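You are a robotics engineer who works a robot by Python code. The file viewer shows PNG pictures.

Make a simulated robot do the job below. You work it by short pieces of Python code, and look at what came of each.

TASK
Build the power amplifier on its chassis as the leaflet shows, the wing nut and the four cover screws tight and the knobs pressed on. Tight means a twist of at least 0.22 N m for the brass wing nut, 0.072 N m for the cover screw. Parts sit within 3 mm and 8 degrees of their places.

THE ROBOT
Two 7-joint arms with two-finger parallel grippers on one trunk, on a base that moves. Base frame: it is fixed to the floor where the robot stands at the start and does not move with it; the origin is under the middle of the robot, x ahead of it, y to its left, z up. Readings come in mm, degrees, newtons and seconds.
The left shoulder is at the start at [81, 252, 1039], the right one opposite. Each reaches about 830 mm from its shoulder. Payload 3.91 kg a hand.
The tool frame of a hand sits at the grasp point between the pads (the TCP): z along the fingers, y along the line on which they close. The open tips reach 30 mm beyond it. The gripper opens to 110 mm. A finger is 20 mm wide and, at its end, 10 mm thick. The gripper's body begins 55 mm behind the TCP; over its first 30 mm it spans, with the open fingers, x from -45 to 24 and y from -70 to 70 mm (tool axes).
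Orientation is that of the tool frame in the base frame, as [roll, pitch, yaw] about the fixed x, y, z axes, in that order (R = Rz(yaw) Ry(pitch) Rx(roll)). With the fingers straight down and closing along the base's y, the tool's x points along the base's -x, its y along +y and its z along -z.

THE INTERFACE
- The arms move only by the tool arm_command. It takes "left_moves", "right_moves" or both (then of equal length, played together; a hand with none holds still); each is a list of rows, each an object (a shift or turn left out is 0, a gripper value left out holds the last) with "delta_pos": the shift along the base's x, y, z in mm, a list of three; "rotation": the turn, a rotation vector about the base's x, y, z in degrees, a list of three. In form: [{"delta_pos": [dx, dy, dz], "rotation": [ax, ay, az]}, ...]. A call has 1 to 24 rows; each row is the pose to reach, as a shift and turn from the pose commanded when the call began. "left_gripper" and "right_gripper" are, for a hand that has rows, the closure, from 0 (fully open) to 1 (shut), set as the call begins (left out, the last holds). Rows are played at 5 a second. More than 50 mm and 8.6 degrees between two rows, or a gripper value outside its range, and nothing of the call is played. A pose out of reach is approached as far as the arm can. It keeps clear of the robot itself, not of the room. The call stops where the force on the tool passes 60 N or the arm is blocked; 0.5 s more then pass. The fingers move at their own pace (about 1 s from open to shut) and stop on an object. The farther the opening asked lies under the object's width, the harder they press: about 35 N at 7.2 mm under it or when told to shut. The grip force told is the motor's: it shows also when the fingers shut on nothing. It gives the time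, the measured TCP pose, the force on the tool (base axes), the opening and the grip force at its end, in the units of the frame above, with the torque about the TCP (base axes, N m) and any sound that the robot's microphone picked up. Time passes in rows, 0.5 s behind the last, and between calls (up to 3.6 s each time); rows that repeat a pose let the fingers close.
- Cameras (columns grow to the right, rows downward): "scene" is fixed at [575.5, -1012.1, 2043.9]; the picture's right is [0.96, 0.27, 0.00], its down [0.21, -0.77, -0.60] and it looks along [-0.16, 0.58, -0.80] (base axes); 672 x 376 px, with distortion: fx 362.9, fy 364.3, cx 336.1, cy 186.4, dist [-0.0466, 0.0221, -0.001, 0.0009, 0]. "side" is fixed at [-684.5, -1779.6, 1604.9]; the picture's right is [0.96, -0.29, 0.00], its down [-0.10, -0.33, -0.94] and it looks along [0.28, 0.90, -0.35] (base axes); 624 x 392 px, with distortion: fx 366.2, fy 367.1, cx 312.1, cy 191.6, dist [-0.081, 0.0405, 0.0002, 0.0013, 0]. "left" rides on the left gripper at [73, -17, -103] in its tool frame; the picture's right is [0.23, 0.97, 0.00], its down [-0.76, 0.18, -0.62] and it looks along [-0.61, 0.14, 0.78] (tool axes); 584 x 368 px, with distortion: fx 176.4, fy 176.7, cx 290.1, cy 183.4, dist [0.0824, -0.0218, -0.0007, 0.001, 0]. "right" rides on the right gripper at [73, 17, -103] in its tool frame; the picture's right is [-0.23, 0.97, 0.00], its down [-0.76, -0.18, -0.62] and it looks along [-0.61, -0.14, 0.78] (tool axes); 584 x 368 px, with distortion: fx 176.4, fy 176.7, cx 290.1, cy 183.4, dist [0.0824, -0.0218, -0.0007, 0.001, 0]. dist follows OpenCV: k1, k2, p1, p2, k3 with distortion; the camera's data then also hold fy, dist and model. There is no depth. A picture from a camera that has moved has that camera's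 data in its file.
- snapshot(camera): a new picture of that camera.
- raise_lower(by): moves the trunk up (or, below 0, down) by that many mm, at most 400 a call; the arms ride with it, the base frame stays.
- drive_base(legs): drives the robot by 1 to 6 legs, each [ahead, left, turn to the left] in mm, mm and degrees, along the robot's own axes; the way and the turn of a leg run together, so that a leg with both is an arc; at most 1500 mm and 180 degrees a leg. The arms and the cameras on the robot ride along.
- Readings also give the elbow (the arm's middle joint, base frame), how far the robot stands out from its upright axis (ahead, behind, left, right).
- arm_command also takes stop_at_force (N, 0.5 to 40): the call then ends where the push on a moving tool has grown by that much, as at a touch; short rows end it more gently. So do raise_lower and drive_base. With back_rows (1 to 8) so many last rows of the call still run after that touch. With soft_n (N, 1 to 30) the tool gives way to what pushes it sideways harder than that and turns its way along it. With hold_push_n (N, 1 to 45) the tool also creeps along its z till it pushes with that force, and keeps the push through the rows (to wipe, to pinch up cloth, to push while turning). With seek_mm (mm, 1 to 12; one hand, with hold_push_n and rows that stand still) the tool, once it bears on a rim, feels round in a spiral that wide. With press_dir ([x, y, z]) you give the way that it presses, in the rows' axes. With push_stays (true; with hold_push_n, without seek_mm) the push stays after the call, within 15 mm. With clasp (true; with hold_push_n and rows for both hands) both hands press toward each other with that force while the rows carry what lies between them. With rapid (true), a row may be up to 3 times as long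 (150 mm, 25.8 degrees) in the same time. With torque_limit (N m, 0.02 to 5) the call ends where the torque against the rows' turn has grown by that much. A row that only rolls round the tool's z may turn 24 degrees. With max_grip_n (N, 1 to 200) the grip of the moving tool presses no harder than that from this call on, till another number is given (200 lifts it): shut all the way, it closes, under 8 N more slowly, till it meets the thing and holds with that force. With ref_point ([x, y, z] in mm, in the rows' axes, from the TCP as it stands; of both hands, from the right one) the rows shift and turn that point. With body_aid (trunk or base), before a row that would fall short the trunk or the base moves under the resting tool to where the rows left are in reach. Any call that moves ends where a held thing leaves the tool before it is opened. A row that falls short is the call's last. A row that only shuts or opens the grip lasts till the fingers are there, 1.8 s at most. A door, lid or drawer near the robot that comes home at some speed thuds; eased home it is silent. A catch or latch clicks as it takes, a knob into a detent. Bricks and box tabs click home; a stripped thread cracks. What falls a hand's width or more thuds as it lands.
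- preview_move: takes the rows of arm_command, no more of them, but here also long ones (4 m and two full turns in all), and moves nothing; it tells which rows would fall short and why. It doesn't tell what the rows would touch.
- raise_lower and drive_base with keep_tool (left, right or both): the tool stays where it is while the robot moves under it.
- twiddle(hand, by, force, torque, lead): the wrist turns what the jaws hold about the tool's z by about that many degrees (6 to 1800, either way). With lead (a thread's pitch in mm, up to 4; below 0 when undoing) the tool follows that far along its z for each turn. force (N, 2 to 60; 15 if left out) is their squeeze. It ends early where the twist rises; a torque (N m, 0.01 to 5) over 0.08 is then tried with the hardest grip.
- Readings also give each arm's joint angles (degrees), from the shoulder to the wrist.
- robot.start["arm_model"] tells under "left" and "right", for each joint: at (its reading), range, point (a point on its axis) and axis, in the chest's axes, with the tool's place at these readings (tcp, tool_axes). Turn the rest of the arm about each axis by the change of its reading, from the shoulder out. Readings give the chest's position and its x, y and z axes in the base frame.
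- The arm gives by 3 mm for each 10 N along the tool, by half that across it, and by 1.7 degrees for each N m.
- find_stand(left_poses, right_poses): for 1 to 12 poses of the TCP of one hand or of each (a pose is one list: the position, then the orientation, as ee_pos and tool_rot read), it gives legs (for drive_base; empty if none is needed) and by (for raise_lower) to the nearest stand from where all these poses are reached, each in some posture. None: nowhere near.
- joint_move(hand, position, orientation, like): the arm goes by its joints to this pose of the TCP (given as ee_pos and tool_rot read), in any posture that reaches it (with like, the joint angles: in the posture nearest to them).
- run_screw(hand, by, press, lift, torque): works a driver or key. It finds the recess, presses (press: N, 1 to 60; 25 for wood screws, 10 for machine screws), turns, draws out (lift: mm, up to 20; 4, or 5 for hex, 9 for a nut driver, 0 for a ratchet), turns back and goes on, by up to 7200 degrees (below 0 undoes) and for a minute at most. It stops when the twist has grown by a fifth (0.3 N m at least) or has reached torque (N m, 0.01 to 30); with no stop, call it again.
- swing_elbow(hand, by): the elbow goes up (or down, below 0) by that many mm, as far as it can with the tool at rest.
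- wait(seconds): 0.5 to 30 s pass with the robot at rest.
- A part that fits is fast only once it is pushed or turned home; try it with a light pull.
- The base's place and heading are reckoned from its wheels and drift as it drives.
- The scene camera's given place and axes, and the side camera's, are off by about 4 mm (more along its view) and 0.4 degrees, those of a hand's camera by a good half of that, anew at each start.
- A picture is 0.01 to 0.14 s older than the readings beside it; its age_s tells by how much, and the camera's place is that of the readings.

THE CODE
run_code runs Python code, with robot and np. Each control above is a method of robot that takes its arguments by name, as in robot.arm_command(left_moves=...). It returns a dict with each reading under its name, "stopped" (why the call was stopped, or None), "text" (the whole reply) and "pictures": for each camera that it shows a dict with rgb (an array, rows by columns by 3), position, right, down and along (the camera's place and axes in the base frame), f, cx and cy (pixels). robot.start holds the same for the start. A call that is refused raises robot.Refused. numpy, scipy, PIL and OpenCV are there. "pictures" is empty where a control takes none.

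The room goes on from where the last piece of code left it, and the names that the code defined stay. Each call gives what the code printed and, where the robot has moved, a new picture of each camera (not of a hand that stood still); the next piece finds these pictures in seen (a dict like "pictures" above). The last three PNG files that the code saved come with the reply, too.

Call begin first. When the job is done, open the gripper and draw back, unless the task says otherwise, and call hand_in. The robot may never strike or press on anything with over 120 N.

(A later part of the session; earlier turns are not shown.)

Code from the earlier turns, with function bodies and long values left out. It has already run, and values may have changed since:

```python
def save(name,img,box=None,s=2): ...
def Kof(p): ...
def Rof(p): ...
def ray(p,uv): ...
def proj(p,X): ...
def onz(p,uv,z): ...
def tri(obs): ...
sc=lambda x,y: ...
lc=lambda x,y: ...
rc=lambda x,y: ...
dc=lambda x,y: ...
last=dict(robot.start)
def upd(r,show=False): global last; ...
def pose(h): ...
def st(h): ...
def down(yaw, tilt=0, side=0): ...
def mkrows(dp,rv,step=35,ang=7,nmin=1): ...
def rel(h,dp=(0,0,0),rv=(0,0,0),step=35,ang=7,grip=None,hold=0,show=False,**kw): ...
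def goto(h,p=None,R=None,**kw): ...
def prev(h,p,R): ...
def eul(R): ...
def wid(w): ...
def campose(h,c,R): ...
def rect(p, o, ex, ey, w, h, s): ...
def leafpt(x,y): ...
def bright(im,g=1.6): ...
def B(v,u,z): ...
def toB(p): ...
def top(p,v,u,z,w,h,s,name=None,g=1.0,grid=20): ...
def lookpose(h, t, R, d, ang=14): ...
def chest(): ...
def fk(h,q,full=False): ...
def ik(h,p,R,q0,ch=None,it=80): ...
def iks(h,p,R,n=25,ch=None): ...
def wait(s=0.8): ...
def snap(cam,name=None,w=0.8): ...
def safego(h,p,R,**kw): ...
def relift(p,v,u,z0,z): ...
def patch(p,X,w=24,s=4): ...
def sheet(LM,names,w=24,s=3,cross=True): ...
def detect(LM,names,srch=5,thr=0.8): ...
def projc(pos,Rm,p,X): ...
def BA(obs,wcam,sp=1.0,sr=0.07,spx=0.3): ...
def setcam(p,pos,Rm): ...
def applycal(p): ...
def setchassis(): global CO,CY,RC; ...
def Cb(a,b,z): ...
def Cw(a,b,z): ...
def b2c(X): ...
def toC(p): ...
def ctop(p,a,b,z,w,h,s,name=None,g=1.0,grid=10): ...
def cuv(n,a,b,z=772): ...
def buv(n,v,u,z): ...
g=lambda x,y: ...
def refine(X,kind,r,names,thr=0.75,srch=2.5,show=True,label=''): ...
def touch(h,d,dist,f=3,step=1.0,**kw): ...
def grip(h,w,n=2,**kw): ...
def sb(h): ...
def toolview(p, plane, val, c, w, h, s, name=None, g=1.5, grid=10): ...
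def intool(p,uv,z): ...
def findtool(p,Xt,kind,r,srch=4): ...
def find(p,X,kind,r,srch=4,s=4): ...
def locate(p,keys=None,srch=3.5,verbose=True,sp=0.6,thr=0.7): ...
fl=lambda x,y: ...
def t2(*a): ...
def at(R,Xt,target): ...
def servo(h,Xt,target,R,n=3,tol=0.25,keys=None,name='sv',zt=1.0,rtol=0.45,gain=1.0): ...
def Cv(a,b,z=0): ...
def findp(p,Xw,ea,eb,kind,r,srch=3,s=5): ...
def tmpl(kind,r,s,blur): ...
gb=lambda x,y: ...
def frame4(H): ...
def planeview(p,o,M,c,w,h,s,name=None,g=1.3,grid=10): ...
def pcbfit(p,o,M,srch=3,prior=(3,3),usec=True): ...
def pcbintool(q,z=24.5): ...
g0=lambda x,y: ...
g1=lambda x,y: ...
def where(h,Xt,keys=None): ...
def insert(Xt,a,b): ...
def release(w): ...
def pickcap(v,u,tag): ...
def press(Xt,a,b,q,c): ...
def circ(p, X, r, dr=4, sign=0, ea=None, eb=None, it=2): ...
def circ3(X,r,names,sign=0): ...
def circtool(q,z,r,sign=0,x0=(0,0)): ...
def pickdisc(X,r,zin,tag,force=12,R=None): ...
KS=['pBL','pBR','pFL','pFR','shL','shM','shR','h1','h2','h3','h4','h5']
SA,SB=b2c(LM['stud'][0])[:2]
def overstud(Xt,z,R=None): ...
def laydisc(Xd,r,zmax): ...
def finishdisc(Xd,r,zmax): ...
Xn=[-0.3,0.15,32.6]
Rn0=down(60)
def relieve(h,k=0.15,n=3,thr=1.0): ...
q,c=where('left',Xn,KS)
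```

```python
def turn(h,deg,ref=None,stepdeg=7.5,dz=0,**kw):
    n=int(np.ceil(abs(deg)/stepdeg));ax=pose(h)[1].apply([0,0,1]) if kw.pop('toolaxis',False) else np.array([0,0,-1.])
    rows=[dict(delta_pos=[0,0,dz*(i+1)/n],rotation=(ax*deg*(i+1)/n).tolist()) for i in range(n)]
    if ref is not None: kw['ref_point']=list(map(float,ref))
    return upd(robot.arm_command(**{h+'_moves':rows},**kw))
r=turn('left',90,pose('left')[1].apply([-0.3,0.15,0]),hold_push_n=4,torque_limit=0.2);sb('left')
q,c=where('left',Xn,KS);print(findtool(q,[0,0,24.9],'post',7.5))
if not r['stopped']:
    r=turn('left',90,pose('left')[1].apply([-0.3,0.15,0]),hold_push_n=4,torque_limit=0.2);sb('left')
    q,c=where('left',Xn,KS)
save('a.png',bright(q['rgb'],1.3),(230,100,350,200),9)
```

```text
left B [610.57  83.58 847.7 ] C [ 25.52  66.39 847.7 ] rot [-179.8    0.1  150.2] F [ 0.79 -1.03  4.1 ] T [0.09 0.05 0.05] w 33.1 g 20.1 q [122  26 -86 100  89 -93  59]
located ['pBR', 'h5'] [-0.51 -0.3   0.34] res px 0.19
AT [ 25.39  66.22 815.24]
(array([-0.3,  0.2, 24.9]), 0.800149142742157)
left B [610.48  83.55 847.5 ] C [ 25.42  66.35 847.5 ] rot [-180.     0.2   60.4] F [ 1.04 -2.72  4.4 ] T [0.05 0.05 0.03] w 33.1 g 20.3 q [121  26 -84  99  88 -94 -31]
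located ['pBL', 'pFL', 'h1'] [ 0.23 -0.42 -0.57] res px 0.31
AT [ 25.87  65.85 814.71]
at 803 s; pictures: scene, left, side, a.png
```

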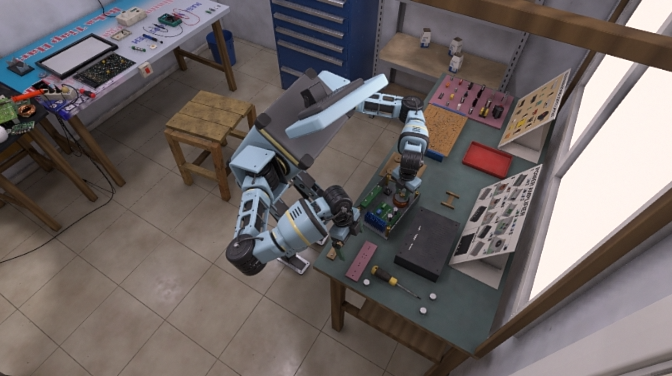

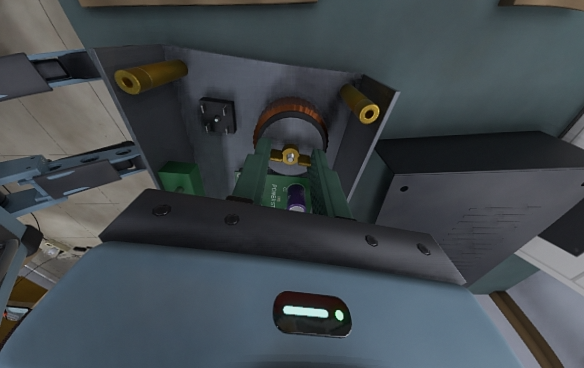

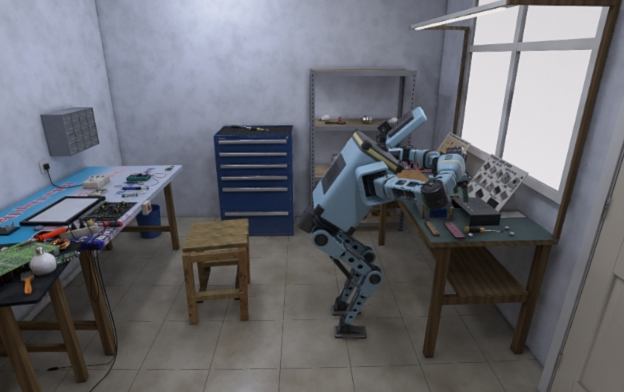

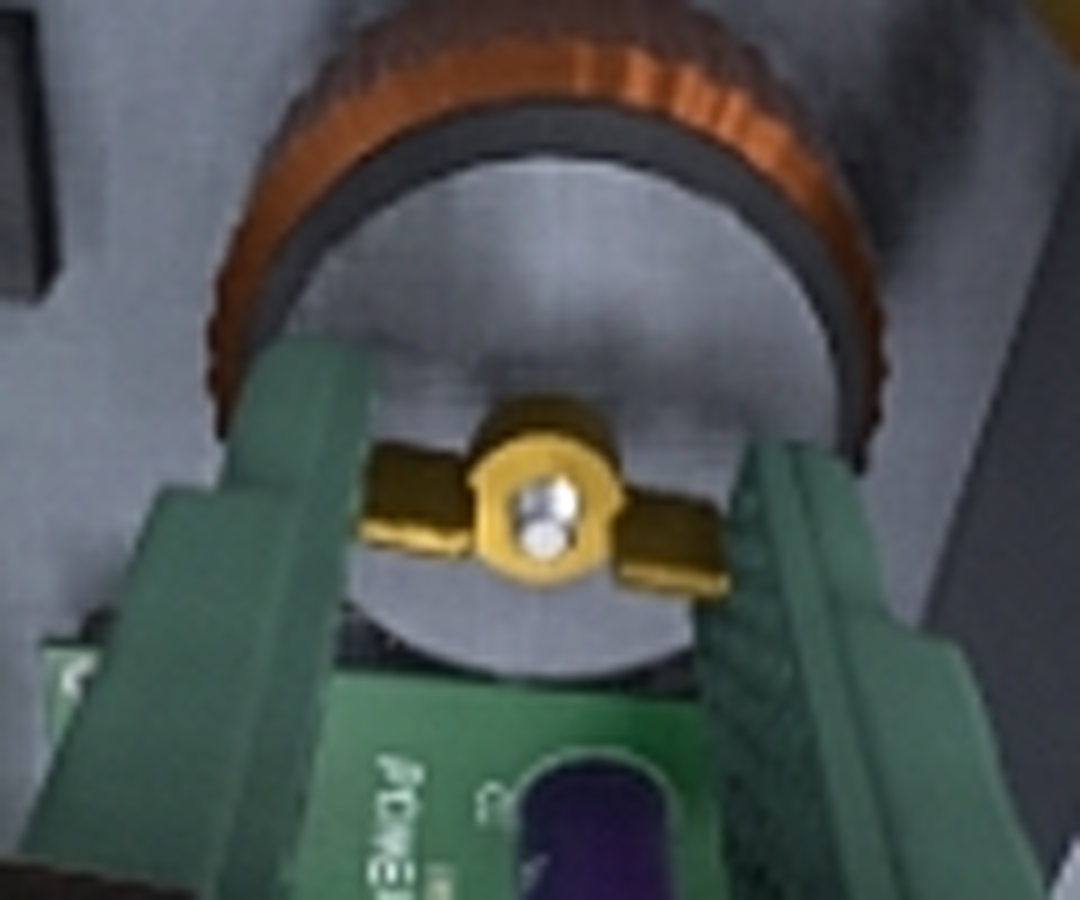

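```python
r=turn('left',90,pose('left')[1].apply([-0.3,0.15,0]),hold_push_n=4,torque_limit=0.2);sb('left')
def nutback(deg=180):
    rel('left',[0,0,0.9]);grip('left',44,3)
    turn('left',-deg,stepdeg=8.2)
def nutcentre(ztcp=None):
    q=snap('left','nn',0.6);locate(q,KS,verbose=False)
    e=Cw(SA,SB,0)-q['pt']-q['Rt'].apply([0,0.1,0]);e[2]=0 if ztcp is None else ztcp-q['pt'][2]
    if np.linalg.norm(e)>0.35: rel('left',e)
    return q,e
zt_n=847.3
nutback();q,e=nutcentre(zt_n);print(e)
grip('left',0,3,max_grip_n=20);sb('left');q=snap('left','nn');print(findtool(q,[0,0,24.9],'post',7.5))
save('a.png',bright(q['rgb'],1.3),(230,100,350,200),9)
```

```text
left B [609.88  84.63 847.5 ] C [ 24.67  67.33 847.5 ] rot [180.    0.1 -29.8] F [-2.49 -1.91  3.  ] T [-0.05 -0.01  0.03] w 33.1 g 20.3 q [ 120   25  -83   99   87  -96 -122]
[ 0.08 -1.9  -0.31]
left B [611.82  84.32 846.3 ] C [ 26.64  67.31 846.3 ] rot [-180.     0.   150.3] F [1.19 4.05 1.2 ] T [ 0.01  0.04 -0.01] w 32.6 g 20.6 q [117  25 -80  99  85 -98  58]
(array([ 0.41,  0.37, 24.9 ]), 0.7857856750488281)
at 815 s; pictures: scene, left, side, a.png
```

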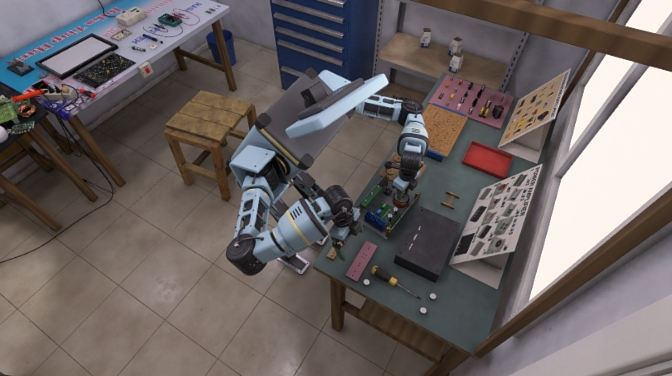

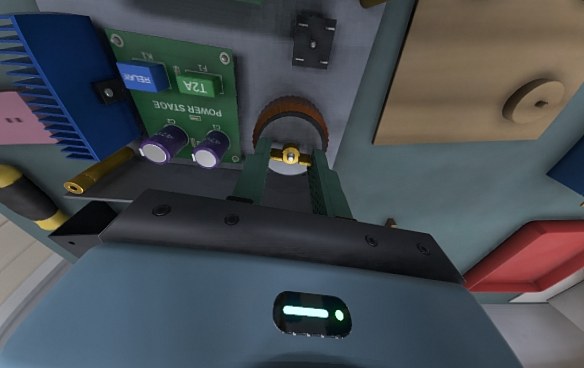

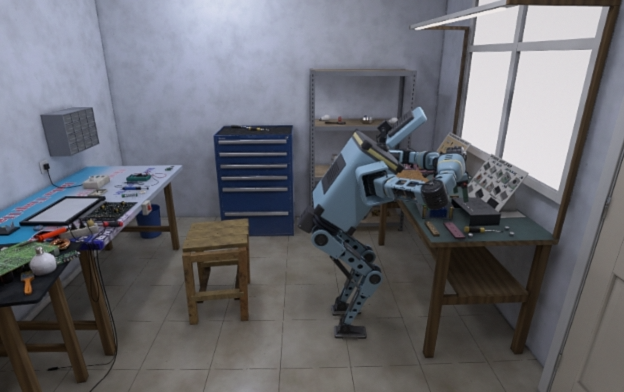

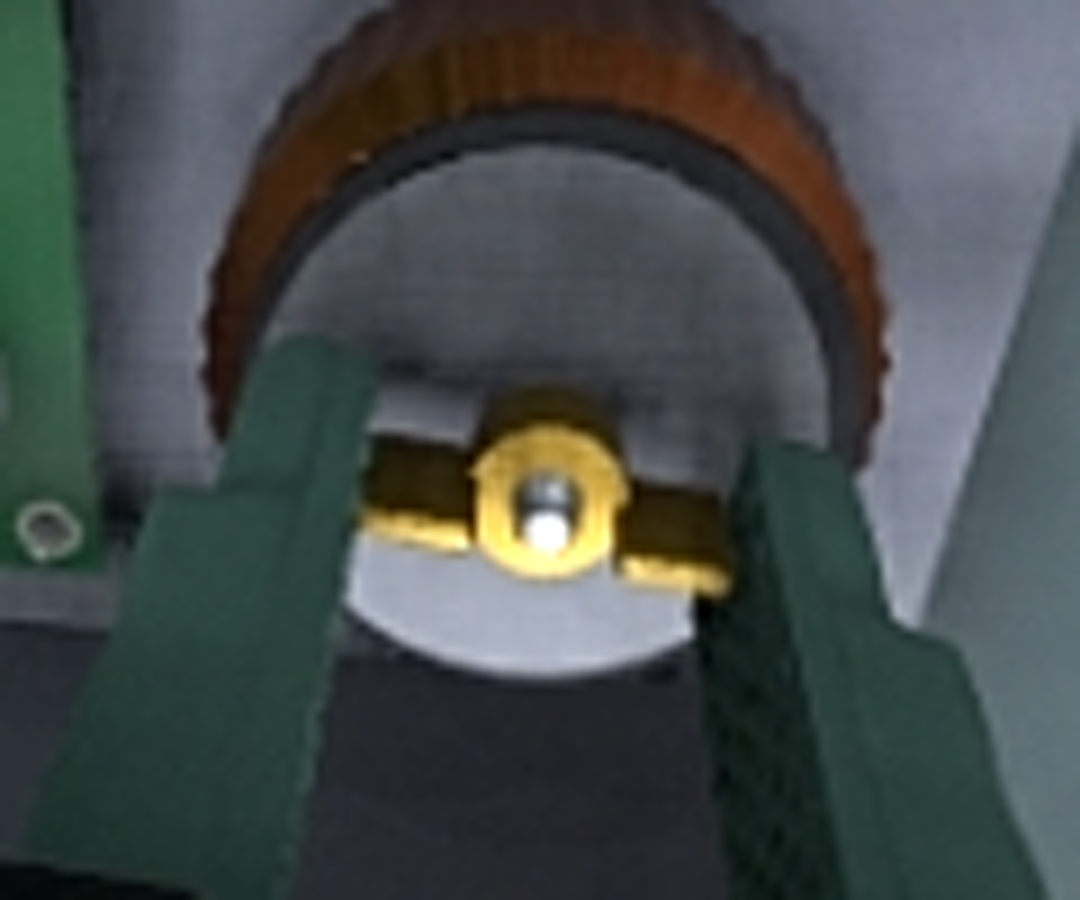

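```python
def stroke(k,lim=0.18):
    relieve('left',n=2,thr=1.5)
    r=turn('left',180,hold_push_n=3,torque_limit=lim)
    print(k,'z',last['left_ee_pos'][2],'yaw',last['left_tool_rot'][2],'F',last['left_contact_force'],'T',last['left_ft_torque'],'w',last['left_width'])
    return r
for k in range(6):
    r=stroke(k)
    if r['stopped']: break
    zt_n-=0.5
    nutback();q,e=nutcentre(zt_n)
    grip('left',0,3,max_grip_n=20);q=snap('left','nn',0.5);f=findtool(q,[0,0,24.9],'post',7.5);print('  ',e,f,last['left_width'])
    if not 31<last['left_width']<35: break
q,c=where('left',Xn,KS);save('a.png',bright(q['rgb'],1.3),(230,100,350,200),9)
```

```text
0 z 846.2 yaw -29.8 F [-5.7, 4.4, 2.9] T [0.1, 0.23, 0.04] w 32.6
   [-1.21 -1.43  1.8 ] (array([ 1.15,  0.06, 24.9 ]), 0.7861438989639282) 33.0
1 z 848.0 yaw -29.7 F [-4.1, 4.5, 3.6] T [0.17, 0.08, 0.06] w 33.0
   [ 0.36 -0.19 -1.58] (array([ 0.49,  0.25, 24.9 ]), 0.7627392411231995) 33.2
2 z 847.0 yaw -29.5 F [-2.1, 3.2, 2.3] T [0.02, 0.01, 0.02] w 33.2
   [ 0.31 -0.58  0.1 ] (array([ 0.56,  0.24, 24.9 ]), 0.7648614645004272) 32.6
3 z 844.8 yaw -30.2 F [-4.9, 3.7, 3.6] T [0.1, 0.18, 0.02] w 32.6
   [ 0.08 -0.61 -1.54] (array([ 0.82,  0.33, 24.9 ]), 0.7456162571907043) 33.1
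4 z 845.2 yaw -29.7 F [-7.4, 3.4, 2.4] T [0.15, 0.23, 0.05] w 33.1
   [-1.41 -0.26  0.95] (array([ 0.12,  0.44, 24.9 ]), 0.7207359075546265) 32.9
5 z 842.8 yaw -29.9 F [-4.5, 4.6, 4.2] T [0.08, 0.14, 0.05] w 32.9
   [-0.16  0.71  1.25] (array([ 0.28,  0.34, 24.9 ]), 0.7170379161834717) 33.1
located ['pBR', 'h5'] [-1.05 -0.6   0.38] res px 0.25
AT [ 25.61  66.8  812.19]
at 923 s; pictures: scene, side, a.png
```

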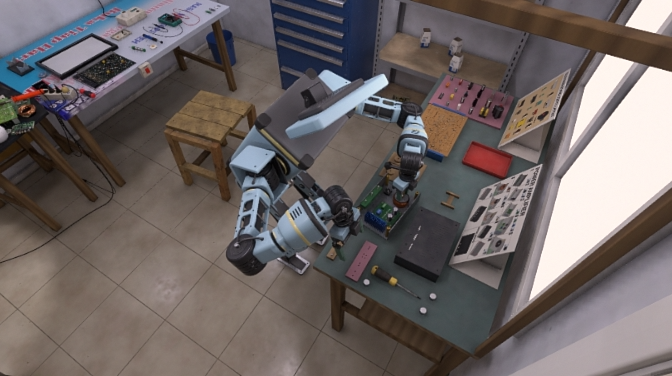

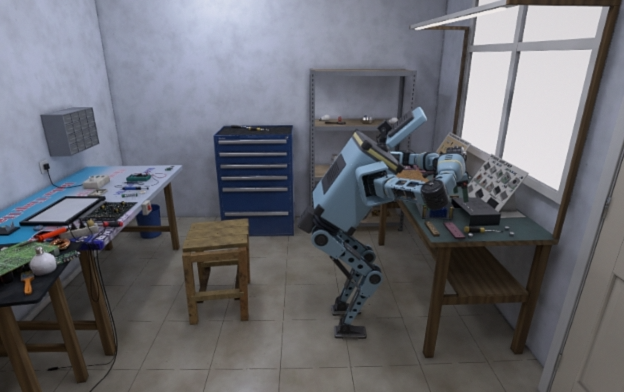

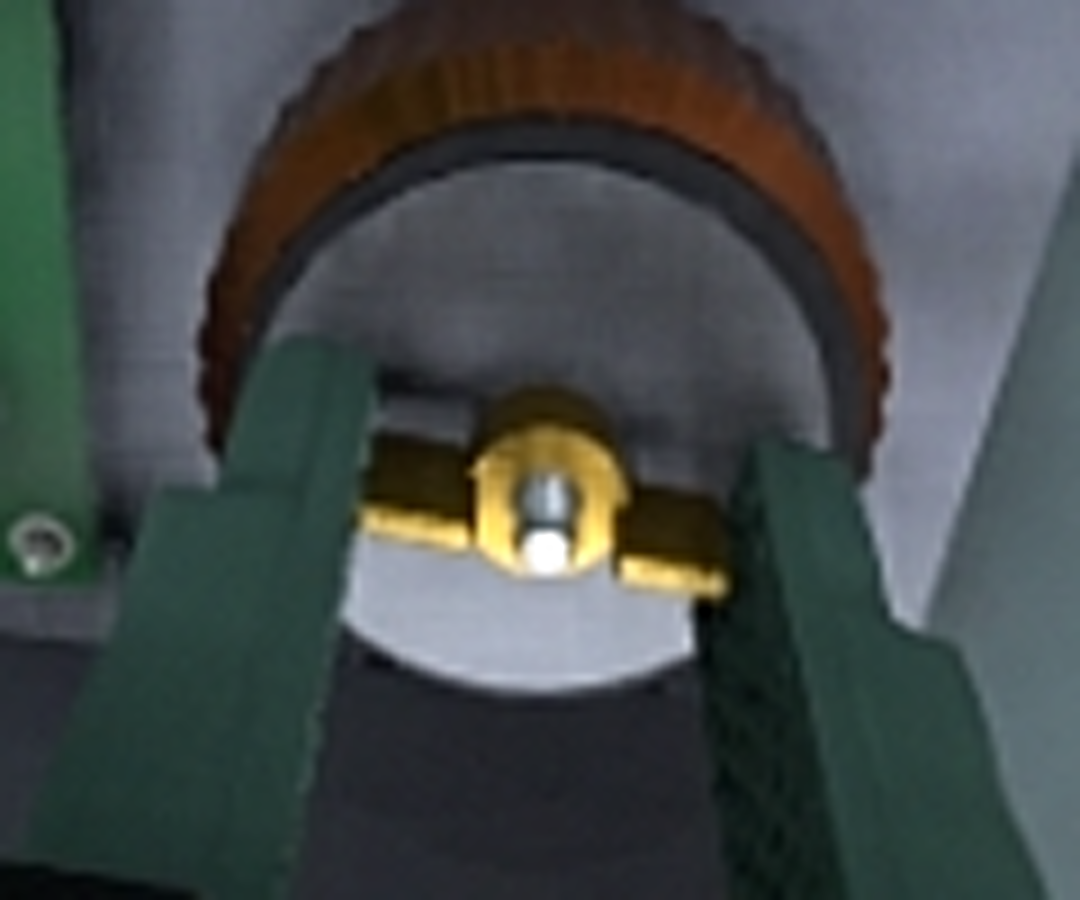

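```python
def stroke(k,lim=0.18,deg=180,stepdeg=7.5):
    relieve('left',n=2,thr=1.5)
    q=snap('left','nn',0.5);f=findtool(q,[0,0,24.9],'post',7.5);x0=float(np.clip(f[0][0],-1,1)) if f else 0
    r=turn('left',deg,pose('left')[1].apply([x0,0,0]),stepdeg,hold_push_n=3,torque_limit=lim)
    print(k,'x0',round(x0,2),'z',last['left_ee_pos'][2],'yaw',last['left_tool_rot'][2],'F',last['left_contact_force'],'T',last['left_ft_torque'],'w',last['left_width'])
    return r
for k in range(6,14):
    r=stroke(k)
    if r['stopped']: break
    zt_n=max(zt_n-0.5,842)
    nutback();q,e=nutcentre(zt_n)
    grip('left',0,3,max_grip_n=22)
    if not 31<last['left_width']<35: break
q,c=where('left',Xn,KS);sb('left');save('a.png',bright(q['rgb'],1.3),(230,100,350,200),9)
```

```text
6 x0 0.29 z 843.8 yaw -29.8 F [-3.3, 2.0, 2.7] T [0.04, -0.02, 0.05] w 33.1
7 x0 0.34 z 842.8 yaw -30.0 F [-2.5, 3.1, 3.0] T [-0.05, 0.04, 0.11] w 33.2
STOPPED: stopped in row 16 (left hand): the torque grew by the amount asked; the commanded pose is now the measured one
8 x0 -0.16 z 842.7 yaw 45.1 F [-3.0, -1.4, 0.1] T [0.0, -0.07, -0.15] w 32.7
located ['pBL', 'pFL', 'h1', 'h2'] [ 0.88 -0.36 -0.73] res px 0.27
AT [ 25.57  64.8  809.28]
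left B [608.98  82.94 842.7 ] C [ 24.03  65.53 842.7 ] rot [-179.9    0.1   45.3] F [-3.42 -1.54  0.1 ] T [-0.02  0.   -0.04] w 32.7 g 19.9 q [ 114   24  -76   99   82 -100  -47]
at 966 s; pictures: scene, left, side, a.png
```

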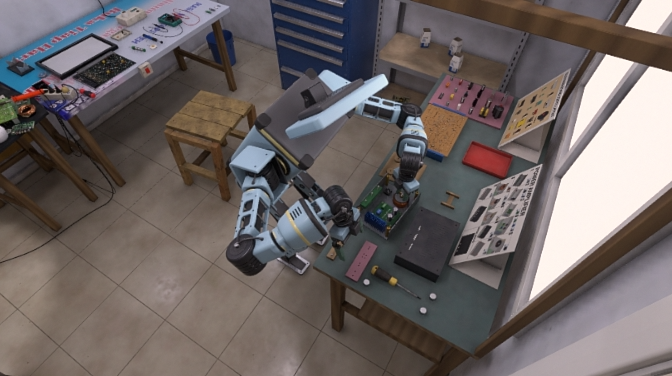

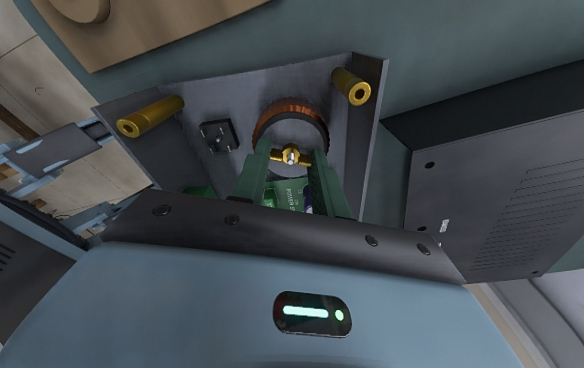

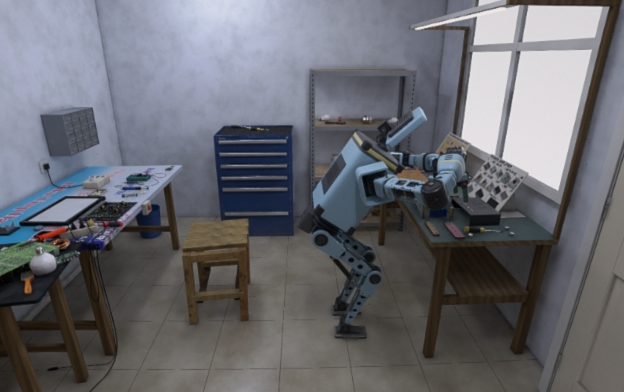

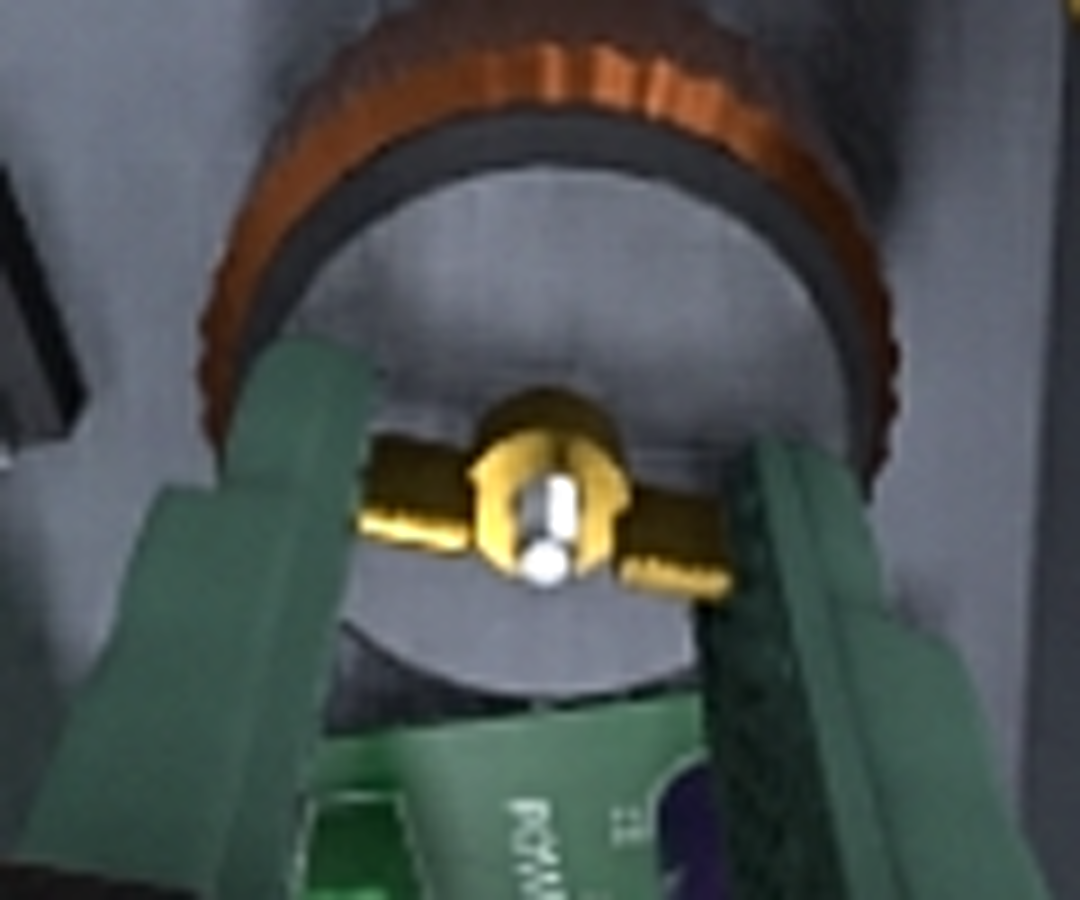

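```python
def tz(h,n=4):
    v=[]
    for i in range(n): wait(0.5);v.append(last[h+'_ft_torque'][2])
    return np.mean(v)
grip('left',0,3,max_grip_n=200);relieve('left',n=2,thr=1.5);print('T0',tz('left'))
for i in range(14):
    turn('left',1.5,stepdeg=0.75);t=tz('left',3);print(i,'yaw',last['left_tool_rot'][2],'Tz',round(t,3),'F',last['left_contact_force'],'w',last['left_width'])
    if t>0.29: break
q,c=where('left',Xn,KS);save('a.png',bright(q['rgb'],1.3),(230,100,350,200),9)
```

```text
T0 -0.005
0 yaw 44.2 Tz 0.057 F [0.4, 0.2, -0.3] w 32.7
1 yaw 42.6 Tz 0.08 F [0.0, -0.8, 2.6] w 32.7
2 yaw 41.1 Tz 0.07 F [-0.1, 0.1, -0.4] w 32.7
3 yaw 39.3 Tz 0.077 F [0.1, 0.2, -0.7] w 32.7
4 yaw 38.0 Tz 0.07 F [-0.2, 0.3, 0.2] w 32.7
5 yaw 36.4 Tz 0.053 F [-0.1, -0.2, 0.3] w 32.7
6 yaw 35.0 Tz 0.083 F [-1.6, 3.3, 0.1] w 32.7
7 yaw 33.5 Tz 0.083 F [-1.3, 3.0, -0.3] w 32.7
8 yaw 32.0 Tz 0.07 F [-1.1, 3.4, 2.5] w 32.7
9 yaw 30.5 Tz 0.073 F [-2.4, 3.2, 0.2] w 32.7
10 yaw 29.0 Tz 0.09 F [-1.3, 3.4, -0.7] w 32.7
11 yaw 27.5 Tz 0.083 F [-1.0, 3.0, -0.3] w 32.7
12 yaw 26.0 Tz 0.093 F [-1.5, 2.6, -0.3] w 32.7
13 yaw 24.4 Tz 0.073 F [-1.1, 3.1, -0.4] w 32.7
located ['pBL', 'pFL', 'h1', 'h2', 'h3', 'h4'] [ 1.04 -0.17 -0.28] res px 0.55
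AT [ 25.24  65.15 809.47]
at 1004 s; pictures: scene, left, side, a.png
```

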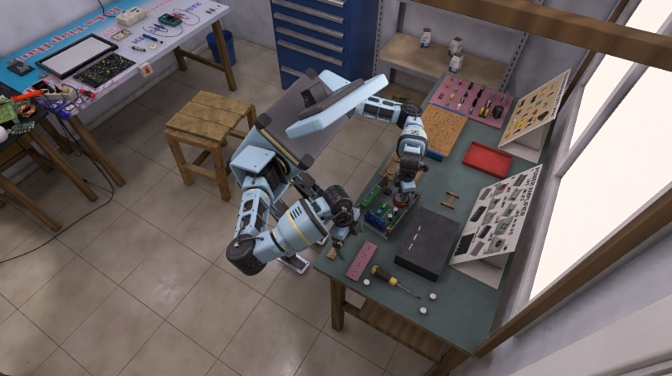

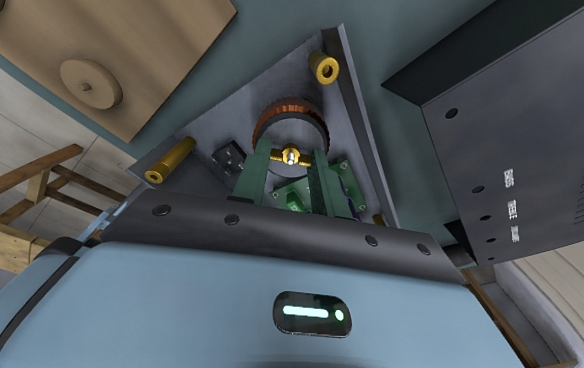

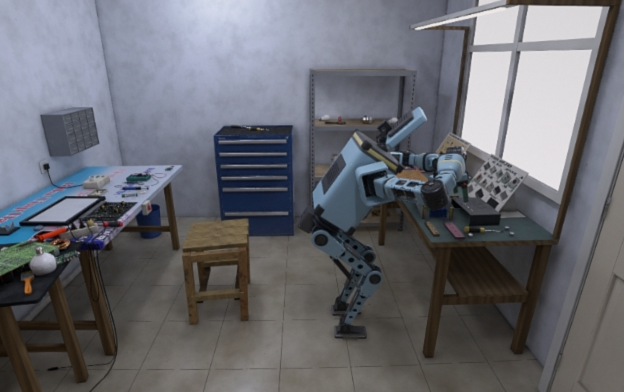

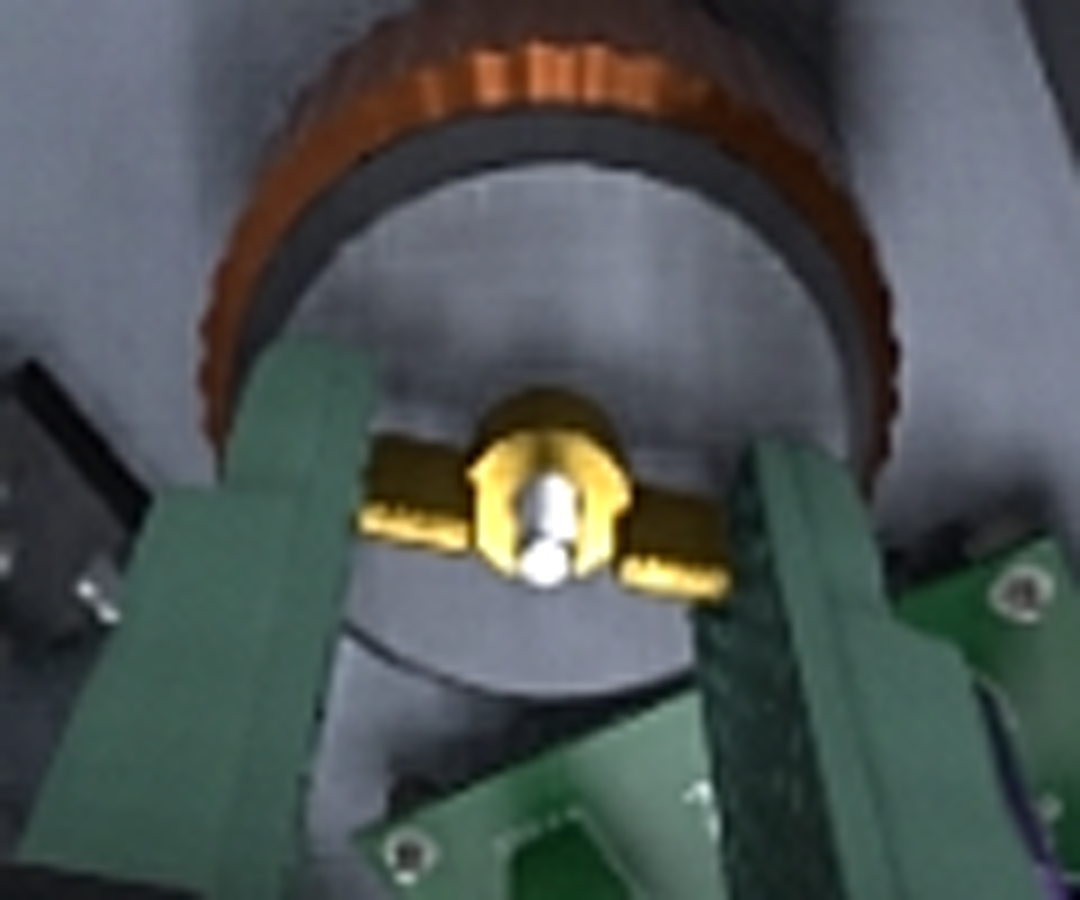

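```python
st('left')
print(last['text'])
```

```text
left pos [609.4 -77.3 842.7] rot [-179.7    0.1   24.4] F [-1.1  2.6 -0.5] T [-0.05, -0.02, 0.07] w 32.7 g 34.5 q [ 114   24  -77   99   82 -100  -68]
clock: 1003.6
left_ee_pos: [609.4, -77.3, 842.7]
left_tool_rot: [-179.7, 0.1, 24.4]
left_contact_force: [-1.1, 2.6, -0.5]
left_mean force: [-1.45, 3.13, 0.06]
left_ft_torque: [-0.05, -0.02, 0.07]
left_width: 32.7
left_gripper_force: 34.5
left_joint angles: [114.1, 24.4, -76.8, 99.3, 82.5, -100.4, -67.5]
left_elbow: [570.9, 221.7, 982.8]
right_ee_pos: [472.7, -436.3, 1000.9]
right_tool_rot: [-179.8, 15.0, 165.0]
right_contact_force: [1.0, 0.4, 0.6]
right_mean force: [-0.08, -0.01, -0.04]
right_ft_torque: [-0.02, 0.05, 0.01]
right_width: 109.6
right_gripper_force: 0.1
right_joint angles: [138.3, 63.3, -77.3, 119.6, 95.5, -100.7, 56.9]
right_elbow: [202.5, -610.3, 1077.6]
trunk travel left (down, up): [-290.0, 225.0]
robot x, y, heading: [96.4, -25.1, -15.1]
stands out: [578.0, 317.0, 430.0, 607.0]
chest position: [162.0, -43.1, 1039.9]
chest axes: [[0.7998, -0.2129, -0.5613], [0.257, 0.9664, -0.0002], [0.5425, -0.1441, 0.8276]]
at 1004 s; pictures: none, as the robot has not moved
```

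```python
tot=0
for i in range(9):
    r=turn('left',8,None,4,torque_limit=0.3)
    tot+=8
    t=tz('left',3)
    print(tot,'Tz',round(t,3),'F',last['left_contact_force'],'T',last['left_ft_torque'],'yaw',last['left_tool_rot'][2],'q7',last['left_joint angles'][6],r['stopped'])
    if t>0.24 or r['stopped']: break
```

```text
8 Tz 0.073 F [-2.2, 3.2, 0.7] T [-0.04, 0.01, 0.07] yaw 16.6 q7 -75.3 None
16 Tz 0.09 F [-1.1, 2.9, -0.2] T [-0.02, 0.01, 0.06] yaw 8.6 q7 -83.3 None
24 Tz 0.087 F [-1.6, 3.1, -0.5] T [-0.03, -0.02, 0.06] yaw 0.7 q7 -91.0 None
32 Tz 0.123 F [-1.6, 2.7, 0.8] T [-0.06, 0.0, 0.11] yaw -7.3 q7 -98.9 None
40 Tz 0.107 F [-1.4, 3.0, 0.5] T [-0.02, -0.02, 0.1] yaw -15.5 q7 -107.2 None
48 Tz 0.13 F [-2.1, 5.5, 0.7] T [-0.03, 0.04, 0.13] yaw -23.1 q7 -114.9 None
56 Tz 0.12 F [-2.2, 4.6, 0.2] T [-0.01, 0.07, 0.09] yaw -31.4 q7 -123.2 None
64 Tz 0.107 F [-1.4, 5.1, 1.1] T [0.2, 0.01, 0.1] yaw -39.3 q7 -131.1 None
72 Tz 0.11 F [-2.0, 4.2, 0.6] T [0.15, 0.01, 0.07] yaw -47.3 q7 -139.1 None
at 1024 s; pictures: scene, left, side
```

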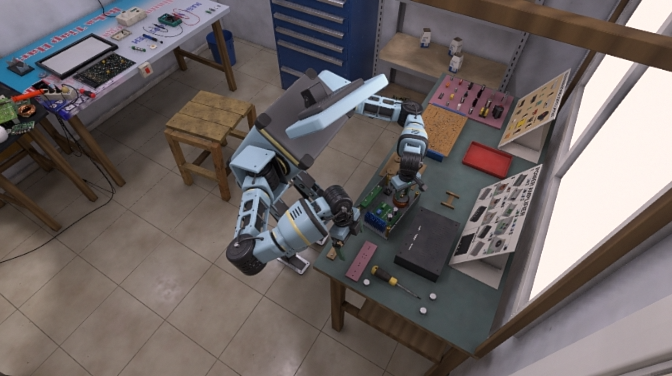

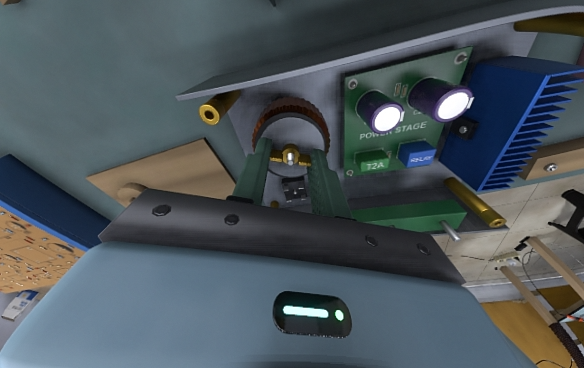

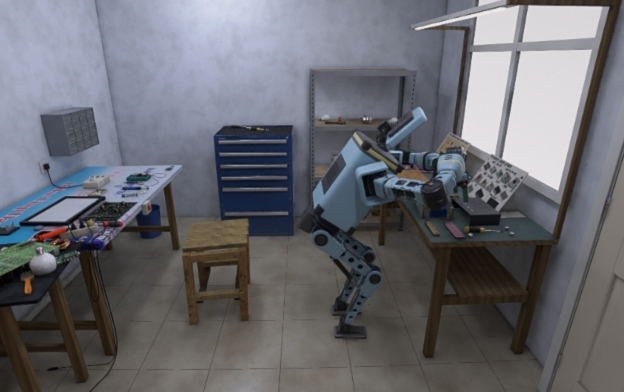

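```python
q=snap('left','nn',0.6);locate(q,KS)
print(toC(q['pt']))
save('a.png',q['rgb'],(200,90,400,230),5)
```

```text
located ['pBL'] [ 0.2  -1.18 -0.51] res px 0.03
[ 25.83  66.05 841.47]
at 1024 s; pictures: scene, side, a.png
```

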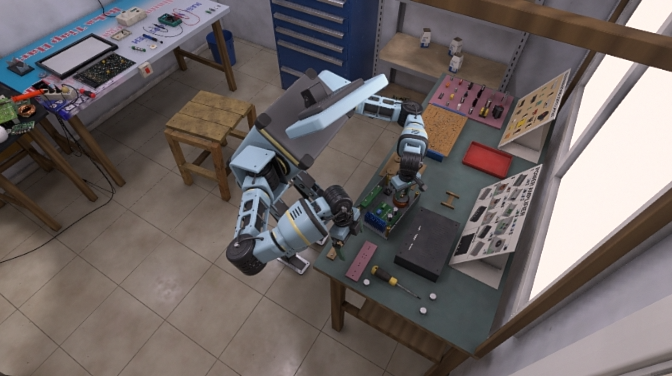

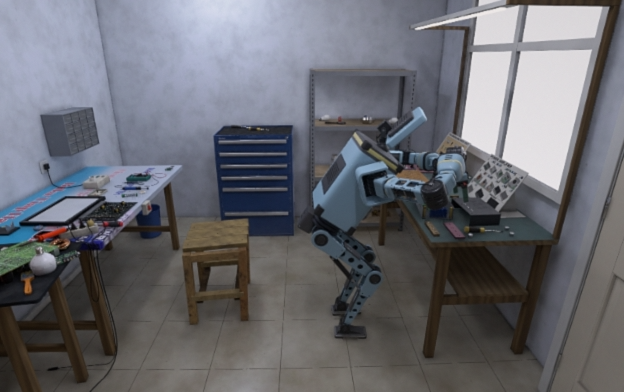

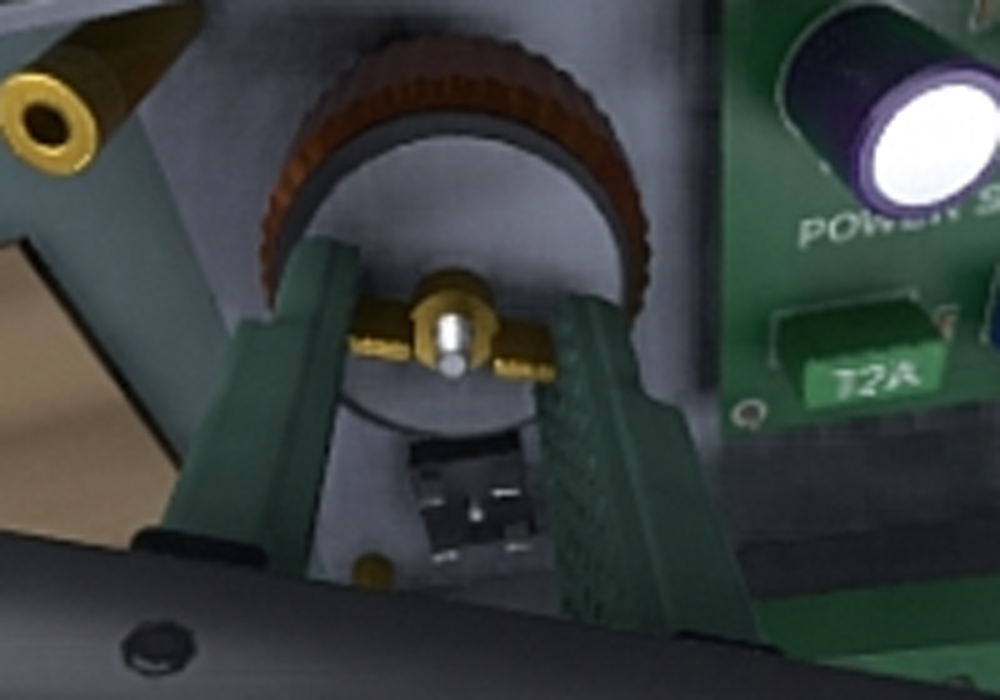

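```python
nutback(180)
q,e=nutcentre(842);print('e',e, toC(q['pt']))
q=snap('left','nn',0.6);locate(q,KS);print(toC(q['pt']))
save('a.png',q['rgb'],(200,90,400,230),5)
st('left')
```

```text
e [ 0.78 -0.62 -1.39] [ 25.01  66.06 843.39]
located ['shM'] [-0.55 -0.46  0.7 ] res px 0.13
[ 26.15  65.14 841.31]
left pos [612.2 -78.  840.7] rot [-179.9    0.1  132.5] F [ 0.4  0.  -0.5] T [0.02, 0.0, -0.05] w 43.9 g 0.1 q [ 113   24  -76   99   82 -100   40]
at 1033 s; pictures: scene, left, side, a.png
```

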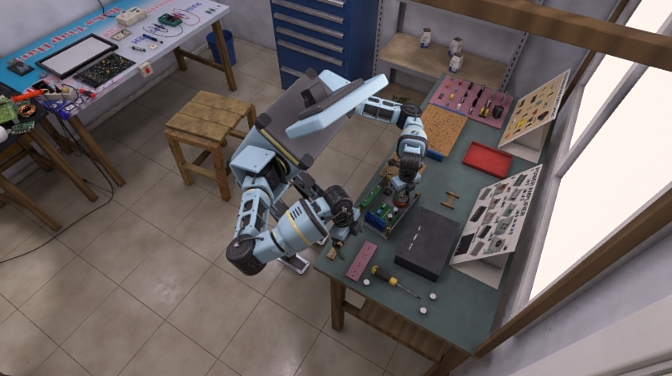

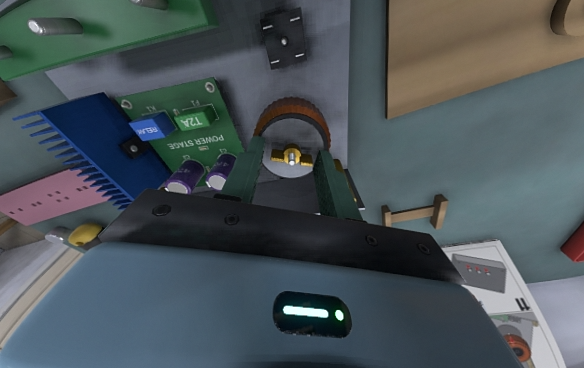

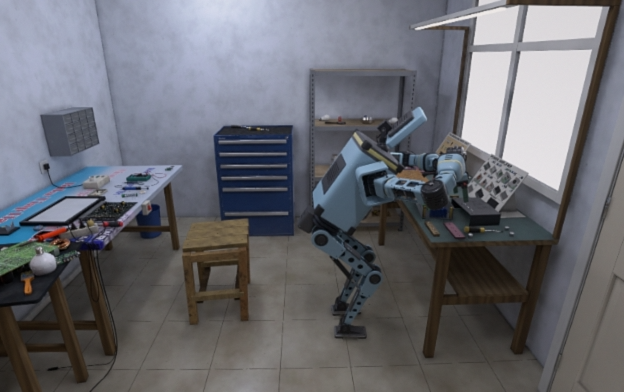

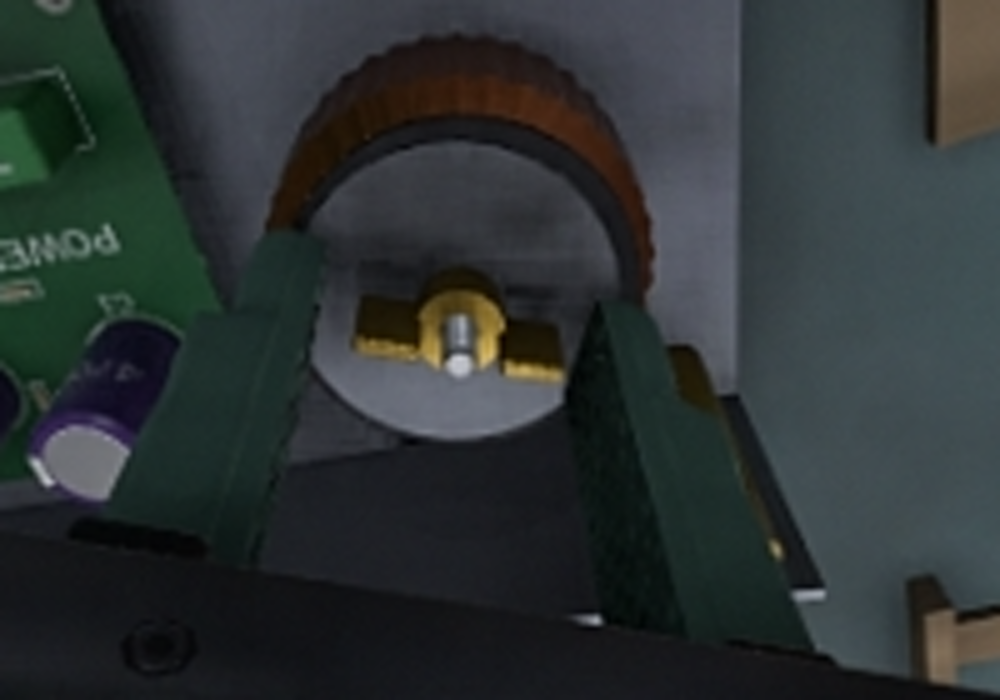

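```python
rel('left',[0,0,0.8])
grip('left',0,3,max_grip_n=200);relieve('left');st('left')
t0=tz('left',4);print('t0',t0)
tot=0
for i in range(14):
    r=turn('left',12,None,4,dz=-12/360,torque_limit=0.3)
    tot+=12
    t=tz('left',3)
    print(tot,'Tz',round(t,3),'F',last['left_contact_force'],'T',last['left_ft_torque'],'yaw',last['left_tool_rot'][2],'z',last['left_ee_pos'][2],'w',last['left_width'],r['stopped'], r.get('sound'))
    if t>0.24 or r['stopped']: break
```

```text
left pos [612.8 -77.2 842.4] rot [180.    0.1 132.5] F [-0.2  0.9 -4. ] T [-0.01, 0.0, 0.01] w 32.6 g 34.8 q [ 113   24  -76   99   82 -101   40]
t0 0.005
STOPPED: stopped in row 3 (left hand): the torque grew by the amount asked; the commanded pose is now the measured one
12 Tz -0.063 F [-0.7, 0.2, 0.1] T [0.01, -0.01, -0.05] yaw 130.2 z 842.6 w 32.6 stopped in row 3 (left hand): the torque grew by the amount asked; the commanded pose is now the measured one None
at 1044 s; pictures: scene, left, side
```

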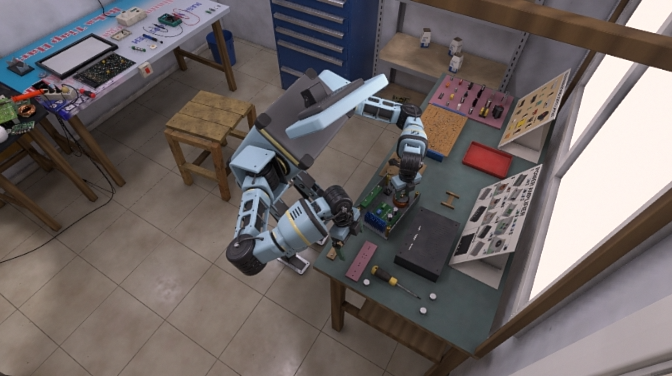

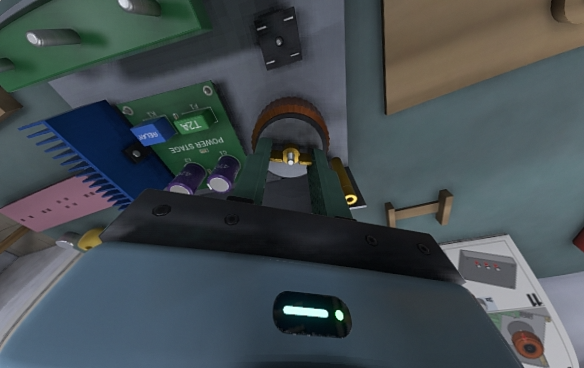

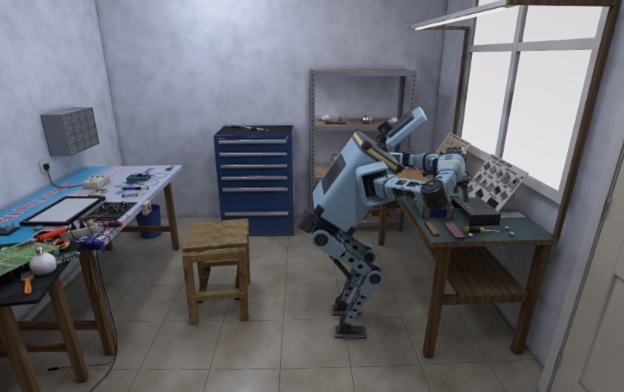

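```python
print(r['text'][:900])
t0=tz('left',4);y0=last['left_tool_rot'][2];print('t0',t0,y0)
lim=0.27-t0
r=turn('left',8,None,0.8,torque_limit=float(lim))
print(r['stopped'],'lim',lim,'turned',y0-last['left_tool_rot'][2],'T',last['left_ft_torque'],'w',last['left_width'])
print([ (wait(0.5),last['left_ft_torque'][2])[1] for i in range(4)])
```

```text
clock: 1042.2
left_ee_pos: [612.6, -77.2, 842.6]
left_tool_rot: [180.0, 0.1, 129.8]
left_contact_force: [0.3, 1.0, 0.8]
left_ft_torque: [-0.02, -0.01, -0.14]
left_width: 32.6
left_gripper_force: 34.9
left_joint angles: [113.3, 24.3, -76.0, 99.1, 81.5, -100.7, 37.6]
left_elbow: [572.5, 220.9, 977.6]
right_ee_pos: [472.4, -436.8, 1001.3]
right_tool_rot: [-179.8, 15.0, 165.0]
right_contact_force: [0.7, -0.2, 0.1]
right_ft_torque: [0.01, 0.0, -0.03]
right_width: 109.6
right_gripper_force: 0.0
right_joint angles: [138.2, 63.3, -77.4, 119.7, 95.5, -100.6, 56.9]
right_elbow: [200.7, -606.8, 1078.0]
left joints allow a turn about the tool's z of: [210.0, -130.0]
trunk travel left (down, up): [-290.0, 224.0]
robot x, y, heading: [96.4, -25.1, -15.1]
stands out: [563.0, 317.0, 430.0, 607.0]
chest position: [160.1, -43.2, 1040.6]
chest axes: [[0.8, -0.2128, -0.561], [0.2571, 0.9664, -0.0001], [0.54
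t0 -0.035 130.2
STOPPED: stopped in row 3 (left hand): the torque grew by the amount asked; the commanded pose is now the measured one
stopped in row 3 (left hand): the torque grew by the amount asked; the commanded pose is now the measured one lim 0.30500000000000005 turned 1.0999999999999943 T [-0.01, 0.01, -0.1] w 32.6
[-0.04, -0.07, -0.05, -0.02]
at 1049 s; pictures: scene, side
```

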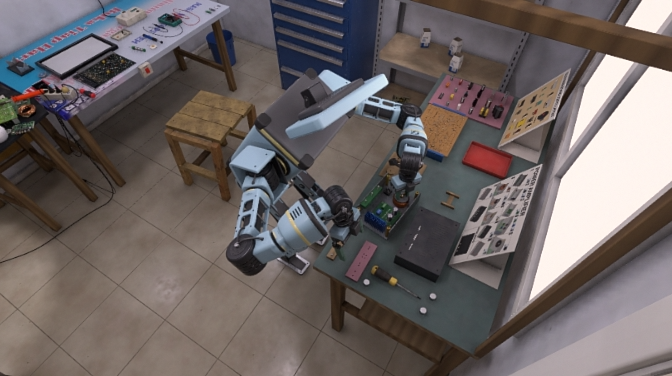

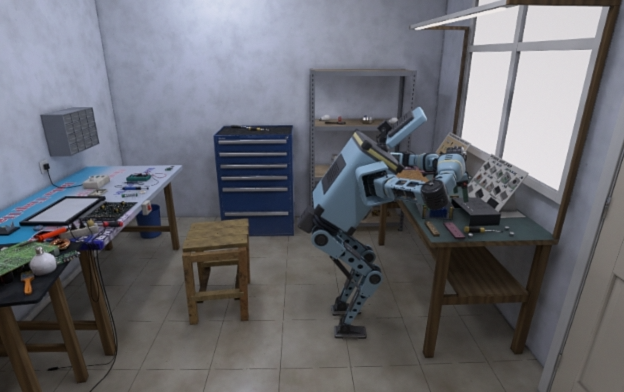

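```python
def probe(h,absl,deg=4.8,sd=0.8):
    t0=tz(h,5);y0=last[h+'_tool_rot'][2];lim=absl-t0
    r=turn(h,deg,None,sd,torque_limit=float(lim))
    print('abs',absl,'t0',round(t0,3),'stopped',bool(r['stopped']),'turned',round(y0-last[h+'_tool_rot'][2],1),'T',last[h+'_ft_torque'],'w',last[h+'_width'],[l for l in r['text'].split('\n') if 'sound' in l.lower() or 'heard' in l.lower()])
    return bool(r['stopped'])
for a in [0.32,0.37,0.42]:
    if not probe('left',a): break
```

```text
abs 0.32 t0 -0.054 stopped False turned 4.1 T [0.01, -0.02, 0.27] w 32.6 []
at 1054 s; pictures: scene, left, side
```

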